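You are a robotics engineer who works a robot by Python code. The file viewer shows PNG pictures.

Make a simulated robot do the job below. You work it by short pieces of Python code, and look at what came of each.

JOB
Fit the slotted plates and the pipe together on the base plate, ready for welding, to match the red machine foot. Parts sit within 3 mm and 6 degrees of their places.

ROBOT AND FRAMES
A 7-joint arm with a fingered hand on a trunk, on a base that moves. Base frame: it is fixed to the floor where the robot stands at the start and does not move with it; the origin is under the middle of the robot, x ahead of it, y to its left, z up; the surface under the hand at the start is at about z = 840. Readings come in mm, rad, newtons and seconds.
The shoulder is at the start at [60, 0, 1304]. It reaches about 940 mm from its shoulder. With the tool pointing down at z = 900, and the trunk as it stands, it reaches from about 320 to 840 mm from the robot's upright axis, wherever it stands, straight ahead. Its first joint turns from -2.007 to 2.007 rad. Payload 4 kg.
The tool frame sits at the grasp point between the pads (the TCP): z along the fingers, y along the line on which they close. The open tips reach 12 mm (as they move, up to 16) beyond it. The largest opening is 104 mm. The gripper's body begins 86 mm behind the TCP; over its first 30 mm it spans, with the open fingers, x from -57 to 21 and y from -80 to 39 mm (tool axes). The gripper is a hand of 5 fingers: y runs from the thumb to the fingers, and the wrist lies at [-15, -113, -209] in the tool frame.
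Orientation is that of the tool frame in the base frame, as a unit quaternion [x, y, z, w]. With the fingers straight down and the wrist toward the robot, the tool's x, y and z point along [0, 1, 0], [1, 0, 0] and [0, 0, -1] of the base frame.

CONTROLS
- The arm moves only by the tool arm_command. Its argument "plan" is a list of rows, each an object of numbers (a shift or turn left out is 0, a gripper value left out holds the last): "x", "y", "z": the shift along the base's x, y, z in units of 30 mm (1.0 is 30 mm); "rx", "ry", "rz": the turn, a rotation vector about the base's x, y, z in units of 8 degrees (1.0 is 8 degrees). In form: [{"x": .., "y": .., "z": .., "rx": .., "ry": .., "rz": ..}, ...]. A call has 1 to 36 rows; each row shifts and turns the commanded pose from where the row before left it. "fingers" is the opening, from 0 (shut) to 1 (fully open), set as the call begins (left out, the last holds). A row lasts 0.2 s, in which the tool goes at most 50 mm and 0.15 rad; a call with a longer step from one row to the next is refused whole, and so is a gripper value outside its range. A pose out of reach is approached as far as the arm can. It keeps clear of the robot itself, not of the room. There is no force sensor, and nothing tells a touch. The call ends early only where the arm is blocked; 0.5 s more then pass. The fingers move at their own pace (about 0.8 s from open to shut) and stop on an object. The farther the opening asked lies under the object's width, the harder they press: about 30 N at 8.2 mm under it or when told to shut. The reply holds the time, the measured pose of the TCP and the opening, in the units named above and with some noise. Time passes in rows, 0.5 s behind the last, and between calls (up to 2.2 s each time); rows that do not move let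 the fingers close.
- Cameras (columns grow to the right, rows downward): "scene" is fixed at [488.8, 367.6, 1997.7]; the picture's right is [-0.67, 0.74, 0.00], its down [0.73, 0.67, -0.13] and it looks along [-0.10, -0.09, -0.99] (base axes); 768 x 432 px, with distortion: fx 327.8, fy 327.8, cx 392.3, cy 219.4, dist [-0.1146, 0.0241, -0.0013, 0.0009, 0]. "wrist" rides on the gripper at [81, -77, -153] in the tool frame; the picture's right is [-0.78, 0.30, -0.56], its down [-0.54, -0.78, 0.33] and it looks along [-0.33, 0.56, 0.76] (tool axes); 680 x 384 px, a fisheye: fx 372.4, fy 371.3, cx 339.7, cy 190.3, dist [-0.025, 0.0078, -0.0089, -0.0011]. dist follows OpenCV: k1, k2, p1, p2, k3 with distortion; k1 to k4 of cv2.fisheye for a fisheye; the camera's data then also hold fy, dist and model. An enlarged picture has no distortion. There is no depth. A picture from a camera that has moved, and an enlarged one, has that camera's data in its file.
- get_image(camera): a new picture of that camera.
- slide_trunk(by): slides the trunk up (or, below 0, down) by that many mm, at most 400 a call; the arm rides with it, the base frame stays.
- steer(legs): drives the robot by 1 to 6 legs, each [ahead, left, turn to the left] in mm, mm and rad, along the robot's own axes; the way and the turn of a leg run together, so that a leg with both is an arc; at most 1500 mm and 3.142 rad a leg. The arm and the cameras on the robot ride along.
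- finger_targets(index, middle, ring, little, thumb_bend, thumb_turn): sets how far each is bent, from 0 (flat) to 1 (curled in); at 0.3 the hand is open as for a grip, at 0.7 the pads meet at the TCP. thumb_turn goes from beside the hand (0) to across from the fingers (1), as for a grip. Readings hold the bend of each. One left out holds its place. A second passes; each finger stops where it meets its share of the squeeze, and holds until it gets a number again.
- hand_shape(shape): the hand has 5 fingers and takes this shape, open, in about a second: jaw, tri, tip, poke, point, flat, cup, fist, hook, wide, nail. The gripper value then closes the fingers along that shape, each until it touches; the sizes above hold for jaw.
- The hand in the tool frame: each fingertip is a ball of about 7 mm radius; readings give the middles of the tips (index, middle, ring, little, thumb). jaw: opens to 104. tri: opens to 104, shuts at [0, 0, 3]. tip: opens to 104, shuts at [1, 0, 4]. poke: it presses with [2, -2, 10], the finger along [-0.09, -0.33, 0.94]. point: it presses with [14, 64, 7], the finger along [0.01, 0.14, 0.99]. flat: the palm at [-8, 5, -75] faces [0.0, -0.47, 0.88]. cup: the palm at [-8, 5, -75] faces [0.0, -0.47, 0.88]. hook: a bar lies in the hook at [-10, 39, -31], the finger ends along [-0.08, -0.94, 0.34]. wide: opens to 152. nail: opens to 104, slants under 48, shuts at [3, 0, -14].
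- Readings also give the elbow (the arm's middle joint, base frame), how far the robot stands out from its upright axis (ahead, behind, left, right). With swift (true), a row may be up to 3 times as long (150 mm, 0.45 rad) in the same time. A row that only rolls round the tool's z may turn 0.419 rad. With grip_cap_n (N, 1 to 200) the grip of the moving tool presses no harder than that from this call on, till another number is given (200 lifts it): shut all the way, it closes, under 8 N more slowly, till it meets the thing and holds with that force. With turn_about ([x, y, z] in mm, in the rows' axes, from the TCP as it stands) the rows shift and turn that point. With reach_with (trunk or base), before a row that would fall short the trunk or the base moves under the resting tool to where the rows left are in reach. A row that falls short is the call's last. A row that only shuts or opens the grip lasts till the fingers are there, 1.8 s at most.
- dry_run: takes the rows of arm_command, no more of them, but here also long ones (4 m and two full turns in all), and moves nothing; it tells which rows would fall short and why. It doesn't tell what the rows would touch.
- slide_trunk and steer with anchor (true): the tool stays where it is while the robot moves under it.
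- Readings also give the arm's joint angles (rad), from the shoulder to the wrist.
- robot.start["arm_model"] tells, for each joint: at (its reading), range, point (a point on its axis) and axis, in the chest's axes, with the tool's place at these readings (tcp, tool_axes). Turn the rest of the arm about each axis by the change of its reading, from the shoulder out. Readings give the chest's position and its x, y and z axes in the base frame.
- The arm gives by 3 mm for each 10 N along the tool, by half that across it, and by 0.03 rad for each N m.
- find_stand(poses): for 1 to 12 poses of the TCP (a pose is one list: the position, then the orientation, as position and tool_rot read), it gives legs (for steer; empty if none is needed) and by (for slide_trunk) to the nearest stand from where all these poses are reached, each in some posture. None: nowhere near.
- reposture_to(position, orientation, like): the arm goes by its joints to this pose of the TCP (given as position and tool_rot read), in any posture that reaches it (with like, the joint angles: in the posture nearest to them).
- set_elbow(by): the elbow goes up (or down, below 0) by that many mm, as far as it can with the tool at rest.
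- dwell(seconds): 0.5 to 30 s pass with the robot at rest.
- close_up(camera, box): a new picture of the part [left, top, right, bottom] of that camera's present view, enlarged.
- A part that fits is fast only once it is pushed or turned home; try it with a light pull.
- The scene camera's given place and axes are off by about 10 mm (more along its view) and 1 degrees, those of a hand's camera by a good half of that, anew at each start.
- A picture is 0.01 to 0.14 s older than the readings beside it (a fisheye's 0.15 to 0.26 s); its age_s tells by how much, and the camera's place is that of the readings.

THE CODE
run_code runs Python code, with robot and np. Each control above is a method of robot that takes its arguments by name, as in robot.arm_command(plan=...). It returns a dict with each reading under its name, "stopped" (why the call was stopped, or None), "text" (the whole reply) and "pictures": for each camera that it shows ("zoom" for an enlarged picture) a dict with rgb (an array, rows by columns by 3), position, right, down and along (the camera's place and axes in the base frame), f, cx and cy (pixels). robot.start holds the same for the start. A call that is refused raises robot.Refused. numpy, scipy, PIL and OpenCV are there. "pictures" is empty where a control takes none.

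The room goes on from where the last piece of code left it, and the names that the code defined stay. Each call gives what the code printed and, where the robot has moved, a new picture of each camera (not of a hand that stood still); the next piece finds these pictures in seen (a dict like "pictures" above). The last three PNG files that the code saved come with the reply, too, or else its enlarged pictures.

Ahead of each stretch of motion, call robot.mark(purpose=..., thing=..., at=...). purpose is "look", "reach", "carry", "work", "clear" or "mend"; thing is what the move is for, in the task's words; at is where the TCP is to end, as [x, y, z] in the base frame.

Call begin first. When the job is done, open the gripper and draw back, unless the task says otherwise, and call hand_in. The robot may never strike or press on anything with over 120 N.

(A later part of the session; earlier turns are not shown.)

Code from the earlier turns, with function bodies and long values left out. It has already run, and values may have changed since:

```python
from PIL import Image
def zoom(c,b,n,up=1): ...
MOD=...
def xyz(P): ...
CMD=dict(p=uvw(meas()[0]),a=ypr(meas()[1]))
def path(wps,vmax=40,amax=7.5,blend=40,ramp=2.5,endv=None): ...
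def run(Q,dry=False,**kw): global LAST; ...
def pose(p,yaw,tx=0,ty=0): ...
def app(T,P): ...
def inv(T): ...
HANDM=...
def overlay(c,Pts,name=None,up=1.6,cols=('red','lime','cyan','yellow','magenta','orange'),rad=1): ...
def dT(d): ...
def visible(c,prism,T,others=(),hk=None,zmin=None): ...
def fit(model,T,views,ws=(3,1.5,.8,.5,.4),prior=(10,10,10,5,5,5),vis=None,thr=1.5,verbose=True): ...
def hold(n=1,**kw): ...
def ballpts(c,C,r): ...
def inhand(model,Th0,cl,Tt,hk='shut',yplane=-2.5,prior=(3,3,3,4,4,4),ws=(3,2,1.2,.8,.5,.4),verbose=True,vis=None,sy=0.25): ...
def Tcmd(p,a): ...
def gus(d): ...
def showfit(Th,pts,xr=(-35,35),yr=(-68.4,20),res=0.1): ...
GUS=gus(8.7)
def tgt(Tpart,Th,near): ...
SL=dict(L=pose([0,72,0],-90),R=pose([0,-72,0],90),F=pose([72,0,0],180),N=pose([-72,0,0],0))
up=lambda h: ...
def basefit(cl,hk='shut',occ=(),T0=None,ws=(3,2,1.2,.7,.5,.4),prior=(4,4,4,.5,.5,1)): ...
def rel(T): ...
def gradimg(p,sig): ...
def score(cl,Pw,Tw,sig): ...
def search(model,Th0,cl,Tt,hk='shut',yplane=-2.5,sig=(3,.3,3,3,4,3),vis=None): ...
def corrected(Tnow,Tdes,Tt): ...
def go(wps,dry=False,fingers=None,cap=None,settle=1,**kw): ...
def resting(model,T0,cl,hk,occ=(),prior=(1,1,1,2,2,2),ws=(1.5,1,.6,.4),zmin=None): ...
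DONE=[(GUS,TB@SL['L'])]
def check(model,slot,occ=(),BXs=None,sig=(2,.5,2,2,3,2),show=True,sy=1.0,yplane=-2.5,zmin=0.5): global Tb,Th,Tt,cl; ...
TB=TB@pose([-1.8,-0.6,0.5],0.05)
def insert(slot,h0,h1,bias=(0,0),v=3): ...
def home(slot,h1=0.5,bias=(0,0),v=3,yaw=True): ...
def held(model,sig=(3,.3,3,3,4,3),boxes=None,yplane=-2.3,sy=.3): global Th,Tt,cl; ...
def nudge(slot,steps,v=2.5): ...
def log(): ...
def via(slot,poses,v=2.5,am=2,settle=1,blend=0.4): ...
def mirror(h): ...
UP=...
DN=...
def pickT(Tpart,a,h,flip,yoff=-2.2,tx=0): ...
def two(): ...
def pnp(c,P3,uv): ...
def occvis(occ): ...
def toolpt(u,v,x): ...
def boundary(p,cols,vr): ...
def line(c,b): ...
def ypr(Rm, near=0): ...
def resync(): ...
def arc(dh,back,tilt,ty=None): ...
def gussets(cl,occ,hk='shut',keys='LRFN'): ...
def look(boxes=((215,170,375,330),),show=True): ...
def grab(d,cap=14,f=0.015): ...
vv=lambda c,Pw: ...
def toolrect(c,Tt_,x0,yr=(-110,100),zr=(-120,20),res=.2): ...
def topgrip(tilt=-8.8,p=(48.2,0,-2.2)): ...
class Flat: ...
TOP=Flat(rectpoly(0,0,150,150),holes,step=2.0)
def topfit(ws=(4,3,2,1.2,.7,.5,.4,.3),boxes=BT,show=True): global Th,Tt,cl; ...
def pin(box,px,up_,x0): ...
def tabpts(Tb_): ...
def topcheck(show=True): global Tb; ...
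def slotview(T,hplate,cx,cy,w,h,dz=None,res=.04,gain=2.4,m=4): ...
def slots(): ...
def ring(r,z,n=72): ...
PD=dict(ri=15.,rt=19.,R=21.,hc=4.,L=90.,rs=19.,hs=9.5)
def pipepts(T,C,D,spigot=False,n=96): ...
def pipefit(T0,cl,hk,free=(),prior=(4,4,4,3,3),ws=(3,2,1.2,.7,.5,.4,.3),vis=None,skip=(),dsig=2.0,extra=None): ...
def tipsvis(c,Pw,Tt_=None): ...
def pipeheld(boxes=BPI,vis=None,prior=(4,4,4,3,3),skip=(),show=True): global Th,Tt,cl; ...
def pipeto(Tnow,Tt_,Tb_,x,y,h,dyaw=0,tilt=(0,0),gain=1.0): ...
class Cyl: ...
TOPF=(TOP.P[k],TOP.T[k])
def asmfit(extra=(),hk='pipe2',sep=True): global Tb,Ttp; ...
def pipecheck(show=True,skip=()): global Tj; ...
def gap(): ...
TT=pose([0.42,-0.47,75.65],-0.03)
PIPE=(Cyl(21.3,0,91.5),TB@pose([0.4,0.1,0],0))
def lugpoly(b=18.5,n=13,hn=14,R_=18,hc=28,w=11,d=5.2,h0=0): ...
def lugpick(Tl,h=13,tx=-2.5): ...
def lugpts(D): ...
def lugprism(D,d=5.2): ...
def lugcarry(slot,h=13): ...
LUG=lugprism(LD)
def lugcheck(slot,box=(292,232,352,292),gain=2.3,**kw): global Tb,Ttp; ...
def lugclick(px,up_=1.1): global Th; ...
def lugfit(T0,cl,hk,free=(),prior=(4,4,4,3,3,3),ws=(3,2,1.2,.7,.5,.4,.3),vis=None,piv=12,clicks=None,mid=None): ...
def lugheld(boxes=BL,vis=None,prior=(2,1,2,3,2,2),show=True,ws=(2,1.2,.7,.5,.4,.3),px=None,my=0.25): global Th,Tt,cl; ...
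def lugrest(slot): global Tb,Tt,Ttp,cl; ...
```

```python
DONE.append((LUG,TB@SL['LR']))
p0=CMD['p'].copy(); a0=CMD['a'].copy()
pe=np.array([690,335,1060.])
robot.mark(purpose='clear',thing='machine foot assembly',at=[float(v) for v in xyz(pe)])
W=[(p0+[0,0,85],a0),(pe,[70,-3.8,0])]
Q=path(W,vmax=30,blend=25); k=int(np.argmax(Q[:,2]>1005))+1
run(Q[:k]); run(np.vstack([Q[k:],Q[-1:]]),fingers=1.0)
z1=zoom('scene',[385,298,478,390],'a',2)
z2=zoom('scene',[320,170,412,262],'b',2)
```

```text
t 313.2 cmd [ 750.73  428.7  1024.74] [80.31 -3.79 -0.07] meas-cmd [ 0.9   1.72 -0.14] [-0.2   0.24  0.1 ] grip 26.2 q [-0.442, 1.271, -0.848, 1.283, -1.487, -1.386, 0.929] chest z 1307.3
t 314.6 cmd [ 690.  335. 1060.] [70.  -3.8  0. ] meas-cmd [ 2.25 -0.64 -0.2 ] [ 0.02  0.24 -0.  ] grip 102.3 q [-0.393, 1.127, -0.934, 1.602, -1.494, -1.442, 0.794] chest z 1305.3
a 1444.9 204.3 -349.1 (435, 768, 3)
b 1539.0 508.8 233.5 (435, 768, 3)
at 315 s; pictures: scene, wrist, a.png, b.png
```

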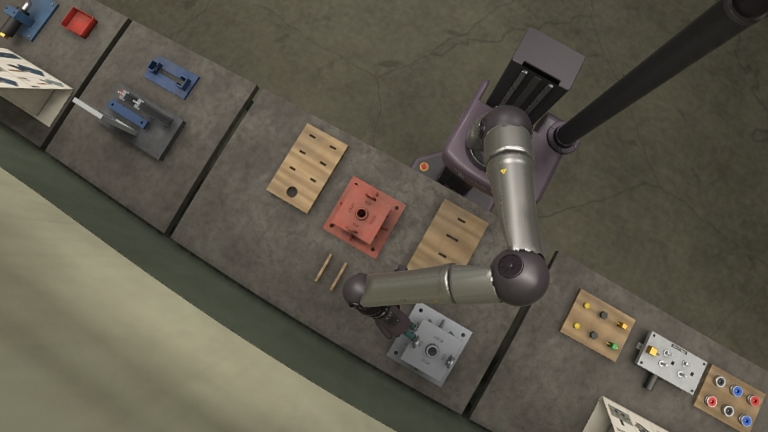

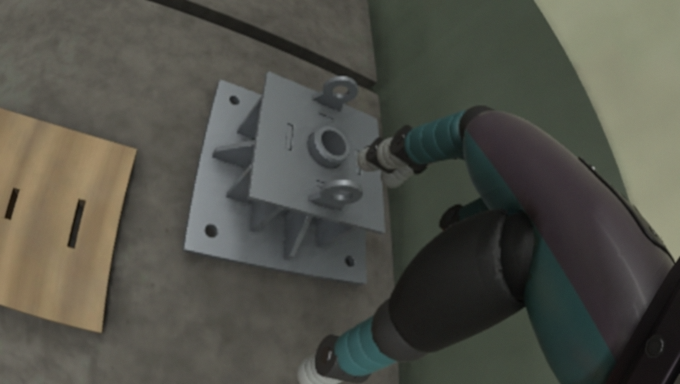

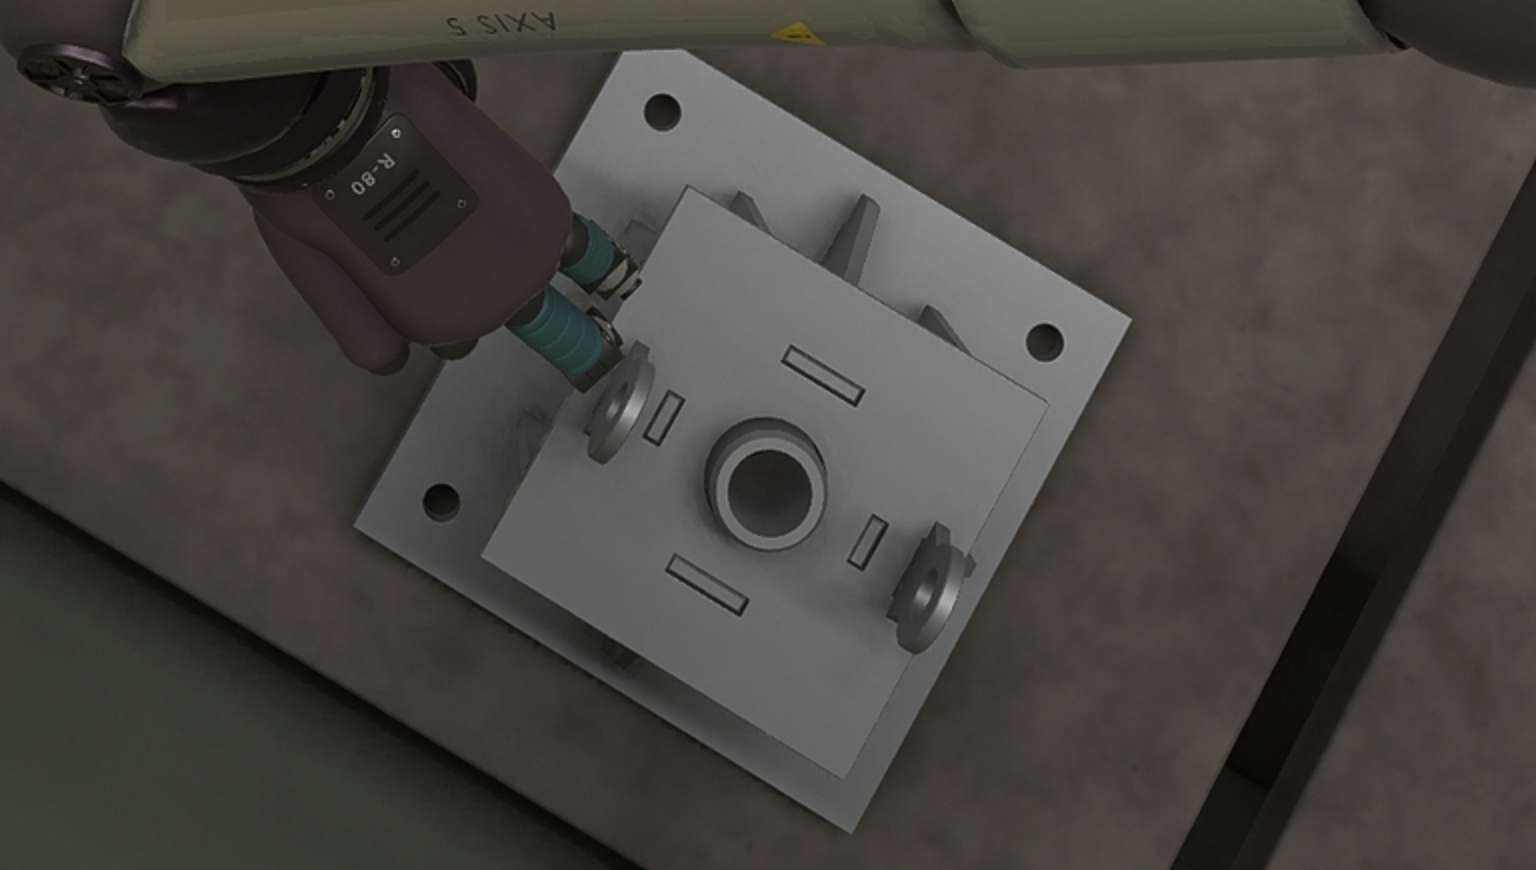

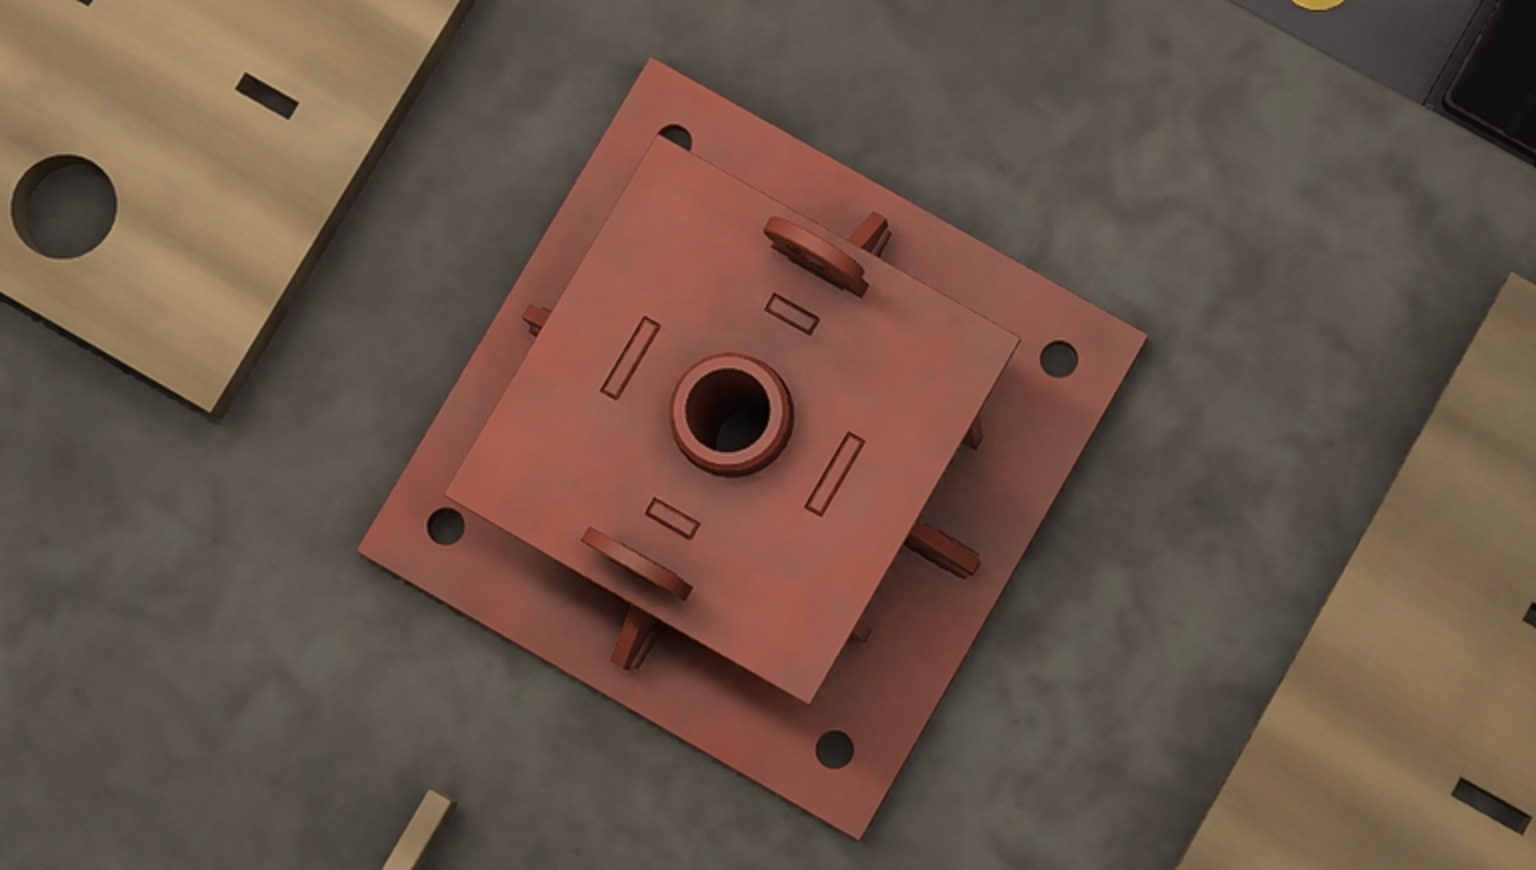

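```python
HANDM['fin']=np.array([[352,140],[400,118],[470,100],[680,100],[680,384],[290,384],[300,340],[380,305],[400,265],[440,235],[435,200],[385,192],[355,175]],float)
cl,Tt=look(((180,55,400,290),(280,65,395,180),(280,130,395,245),(175,160,300,285),(195,70,310,185),(255,180,380,305)))
occ=[(Cyl(22.5,0,92),PIPE[1])]+DONE[10:]
Ttp=fit(TOPF,TB@TT,[(cl,'fin')],ws=(3,2,1.2,.7,.5,.4),prior=(4,4,4,.4,.4,1),vis=occvis(occ),thr=1.5); tp=app(Ttp,TOPF[0])[fit.last[0][1]]
Tb=basefit(cl,hk='fin',occ=[(TOP,Ttp)]+DONE[:8],T0=Ttp@inv(TT),prior=(2,2,2,.3,.3,.5),ws=(1.5,1,.7,.5,.4)); bp=app(Tb,MOD['base'][0])[fit.last[0][1]]
print('top in base',rel(inv(Tb)@Ttp))
Tp,_=pipefit(Tb@pose([0.3,0.1,1],0),cl,'fin',prior=(2,2,3,.5,.5),vis=lambda c,Pw:app(inv(Tb),Pw)[:,2]>77,skip=('sh',),ws=(1.5,1,.7,.5,.4)); pp_=pipefit.pts
print('pipe top in base',app(inv(Tb)@Tp,np.array([0,0,PD['L']])))
Ls=[]
for k in('LL','LR'):
    T,_=lugfit(Tb@SL[k],cl,'fin',prior=(1,1,1.5,2,2,2),ws=(1.2,.7,.5,.4),piv=0); print(k,rel(inv(Tb@SL[k])@T)); Ls.append(lugfit.pts)
Gs=[]
for k,m in(('N',GUS),('R',GUS),('UN',UP),('DR',DN),('DL',DN)):
    oc=[(TOP,Ttp)]+[(mm,Tb@SL[kk]) for kk,mm in(('L',GUS),('R',GUS),('F',GUS),('N',GUS),('UF',UP),('UN',UP),('DR',DN),('DL',DN)) if kk!=k]
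    T=resting(m,Tb@SL[k],cl,'fin',oc,prior=(1,1,1,2,1,2)); print(k,rel(inv(Tb@SL[k])@T)); Gs.append(app(T,m.P)[fit.last[0][1]])
z=dict(cl[0]); z['rgb']=np.clip(z['rgb']*1.5,0,255).astype('uint8')
Image.fromarray(np.hstack([overlay(z,[],up=1.3),overlay(z,[tp,bp,pp_,np.vstack(Ls),np.vstack(Gs)],up=1.3,rad=0.7)])).save('a.png')
```

```text
tool [ 692.7   334.53 1059.33] [69.95 -3.61  0.06] -cmd [ 2.7  -0.47 -0.67]
 fit d [ 0.2   0.02  0.62 -0.07  0.03 -0.11] sd [0.07 0.09 0.12 0.04 0.04 0.03] n 348/351 med 0.02 in 0.97
 fit d [ 0.17 -0.4  -0.58  0.11 -0.04 -0.05] sd [0.05 0.07 0.11 0.06 0.06 0.02] n 216/224 med 0.02 in 0.92
top in base [ 0.3   0.07 76.23 -0.11  0.04  0.02]
 pipe d [-0.18 -0.51  0.59 -0.05  0.14] sd [0.24 0.29 0.34 0.14 0.15] n 219/230 {np.str_('rt'): (84, -0.01, 0.02), np.str_('ri'): (80, 0.03, 0.03), np.str_('ch'): (47, -0.01, 0.03), np.str_('sil'): (8, -0.04, 0.04)}
pipe top in base [ 0.15 -0.4  92.1 ]
 lug d [ 1.13  0.11  1.94 -0.42  0.08  0.47] sd [0.3  0.46 0.44 0.17 0.16 0.18] n 186/210 med 0.05 in 0.89 
LL [ 1.13  0.11  1.94 -0.42  0.08  0.47]
 lug d [ 0.36 -0.27  1.45  0.14  0.05 -0.38] sd [0.35 0.3  0.52 0.15 0.2  0.15] n 182/206 med 0.06 in 0.89 
LR [ 0.36 -0.27  1.45  0.14  0.05 -0.38]
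 fit d [-0.18  0.03  0.1   0.23  0.02  0.17] sd [0.2  0.51 0.82 0.36 0.59 0.44] n 93/96 med 0.03 in 0.97
N [-0.18  0.03  0.1   0.23  0.02  0.17]
 fit d [ 0.08 -0.38 -0.41  0.02  0.35 -0.41] sd [0.35 0.38 0.8  0.56 0.72 0.19] n 93/96 med 0.04 in 1.00
R [ 0.08 -0.38 -0.41  0.02  0.35 -0.41]
 fit d [-0.32 -0.09 -0.27 -0.04  0.3   0.45] sd [0.37 0.49 0.89 0.2  0.18 0.38] n 71/75 med 0.09 in 0.86
UN [-0.32 -0.09 -0.27 -0.04  0.3   0.45]
 fit d [-0.22 -0.27  0.2   0.03  0.01  0.33] sd [0.23 0.39 0.82 0.26 0.13 0.12] n 76/84 med 0.03 in 0.93
DR [-0.22 -0.27  0.2   0.03  0.01  0.33]
 fit d [-0.5   0.23 -0.09 -0.64  0.18 -0.29] sd [0.35 0.61 0.82 0.68 0.24 0.51] n 59/76 med 0.02 in 0.98
DL [-0.5   0.23 -0.09 -0.64  0.18 -0.29]
at 315 s; pictures: a.png
```

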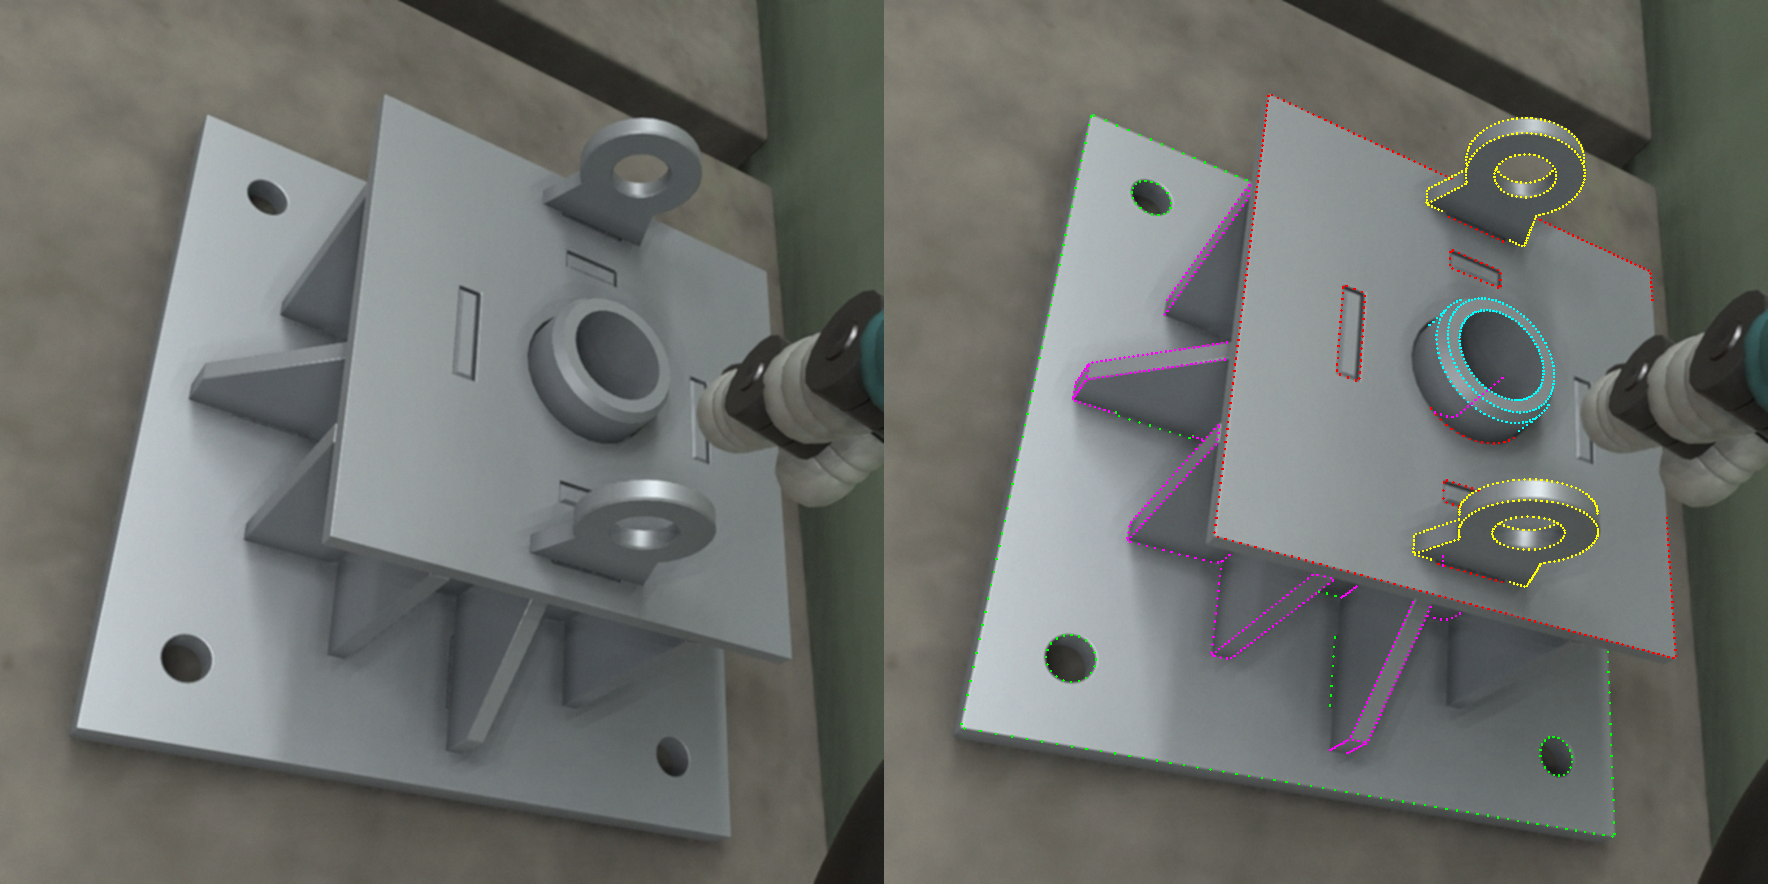

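Request:
hand_in()

```text
Handed in.
```

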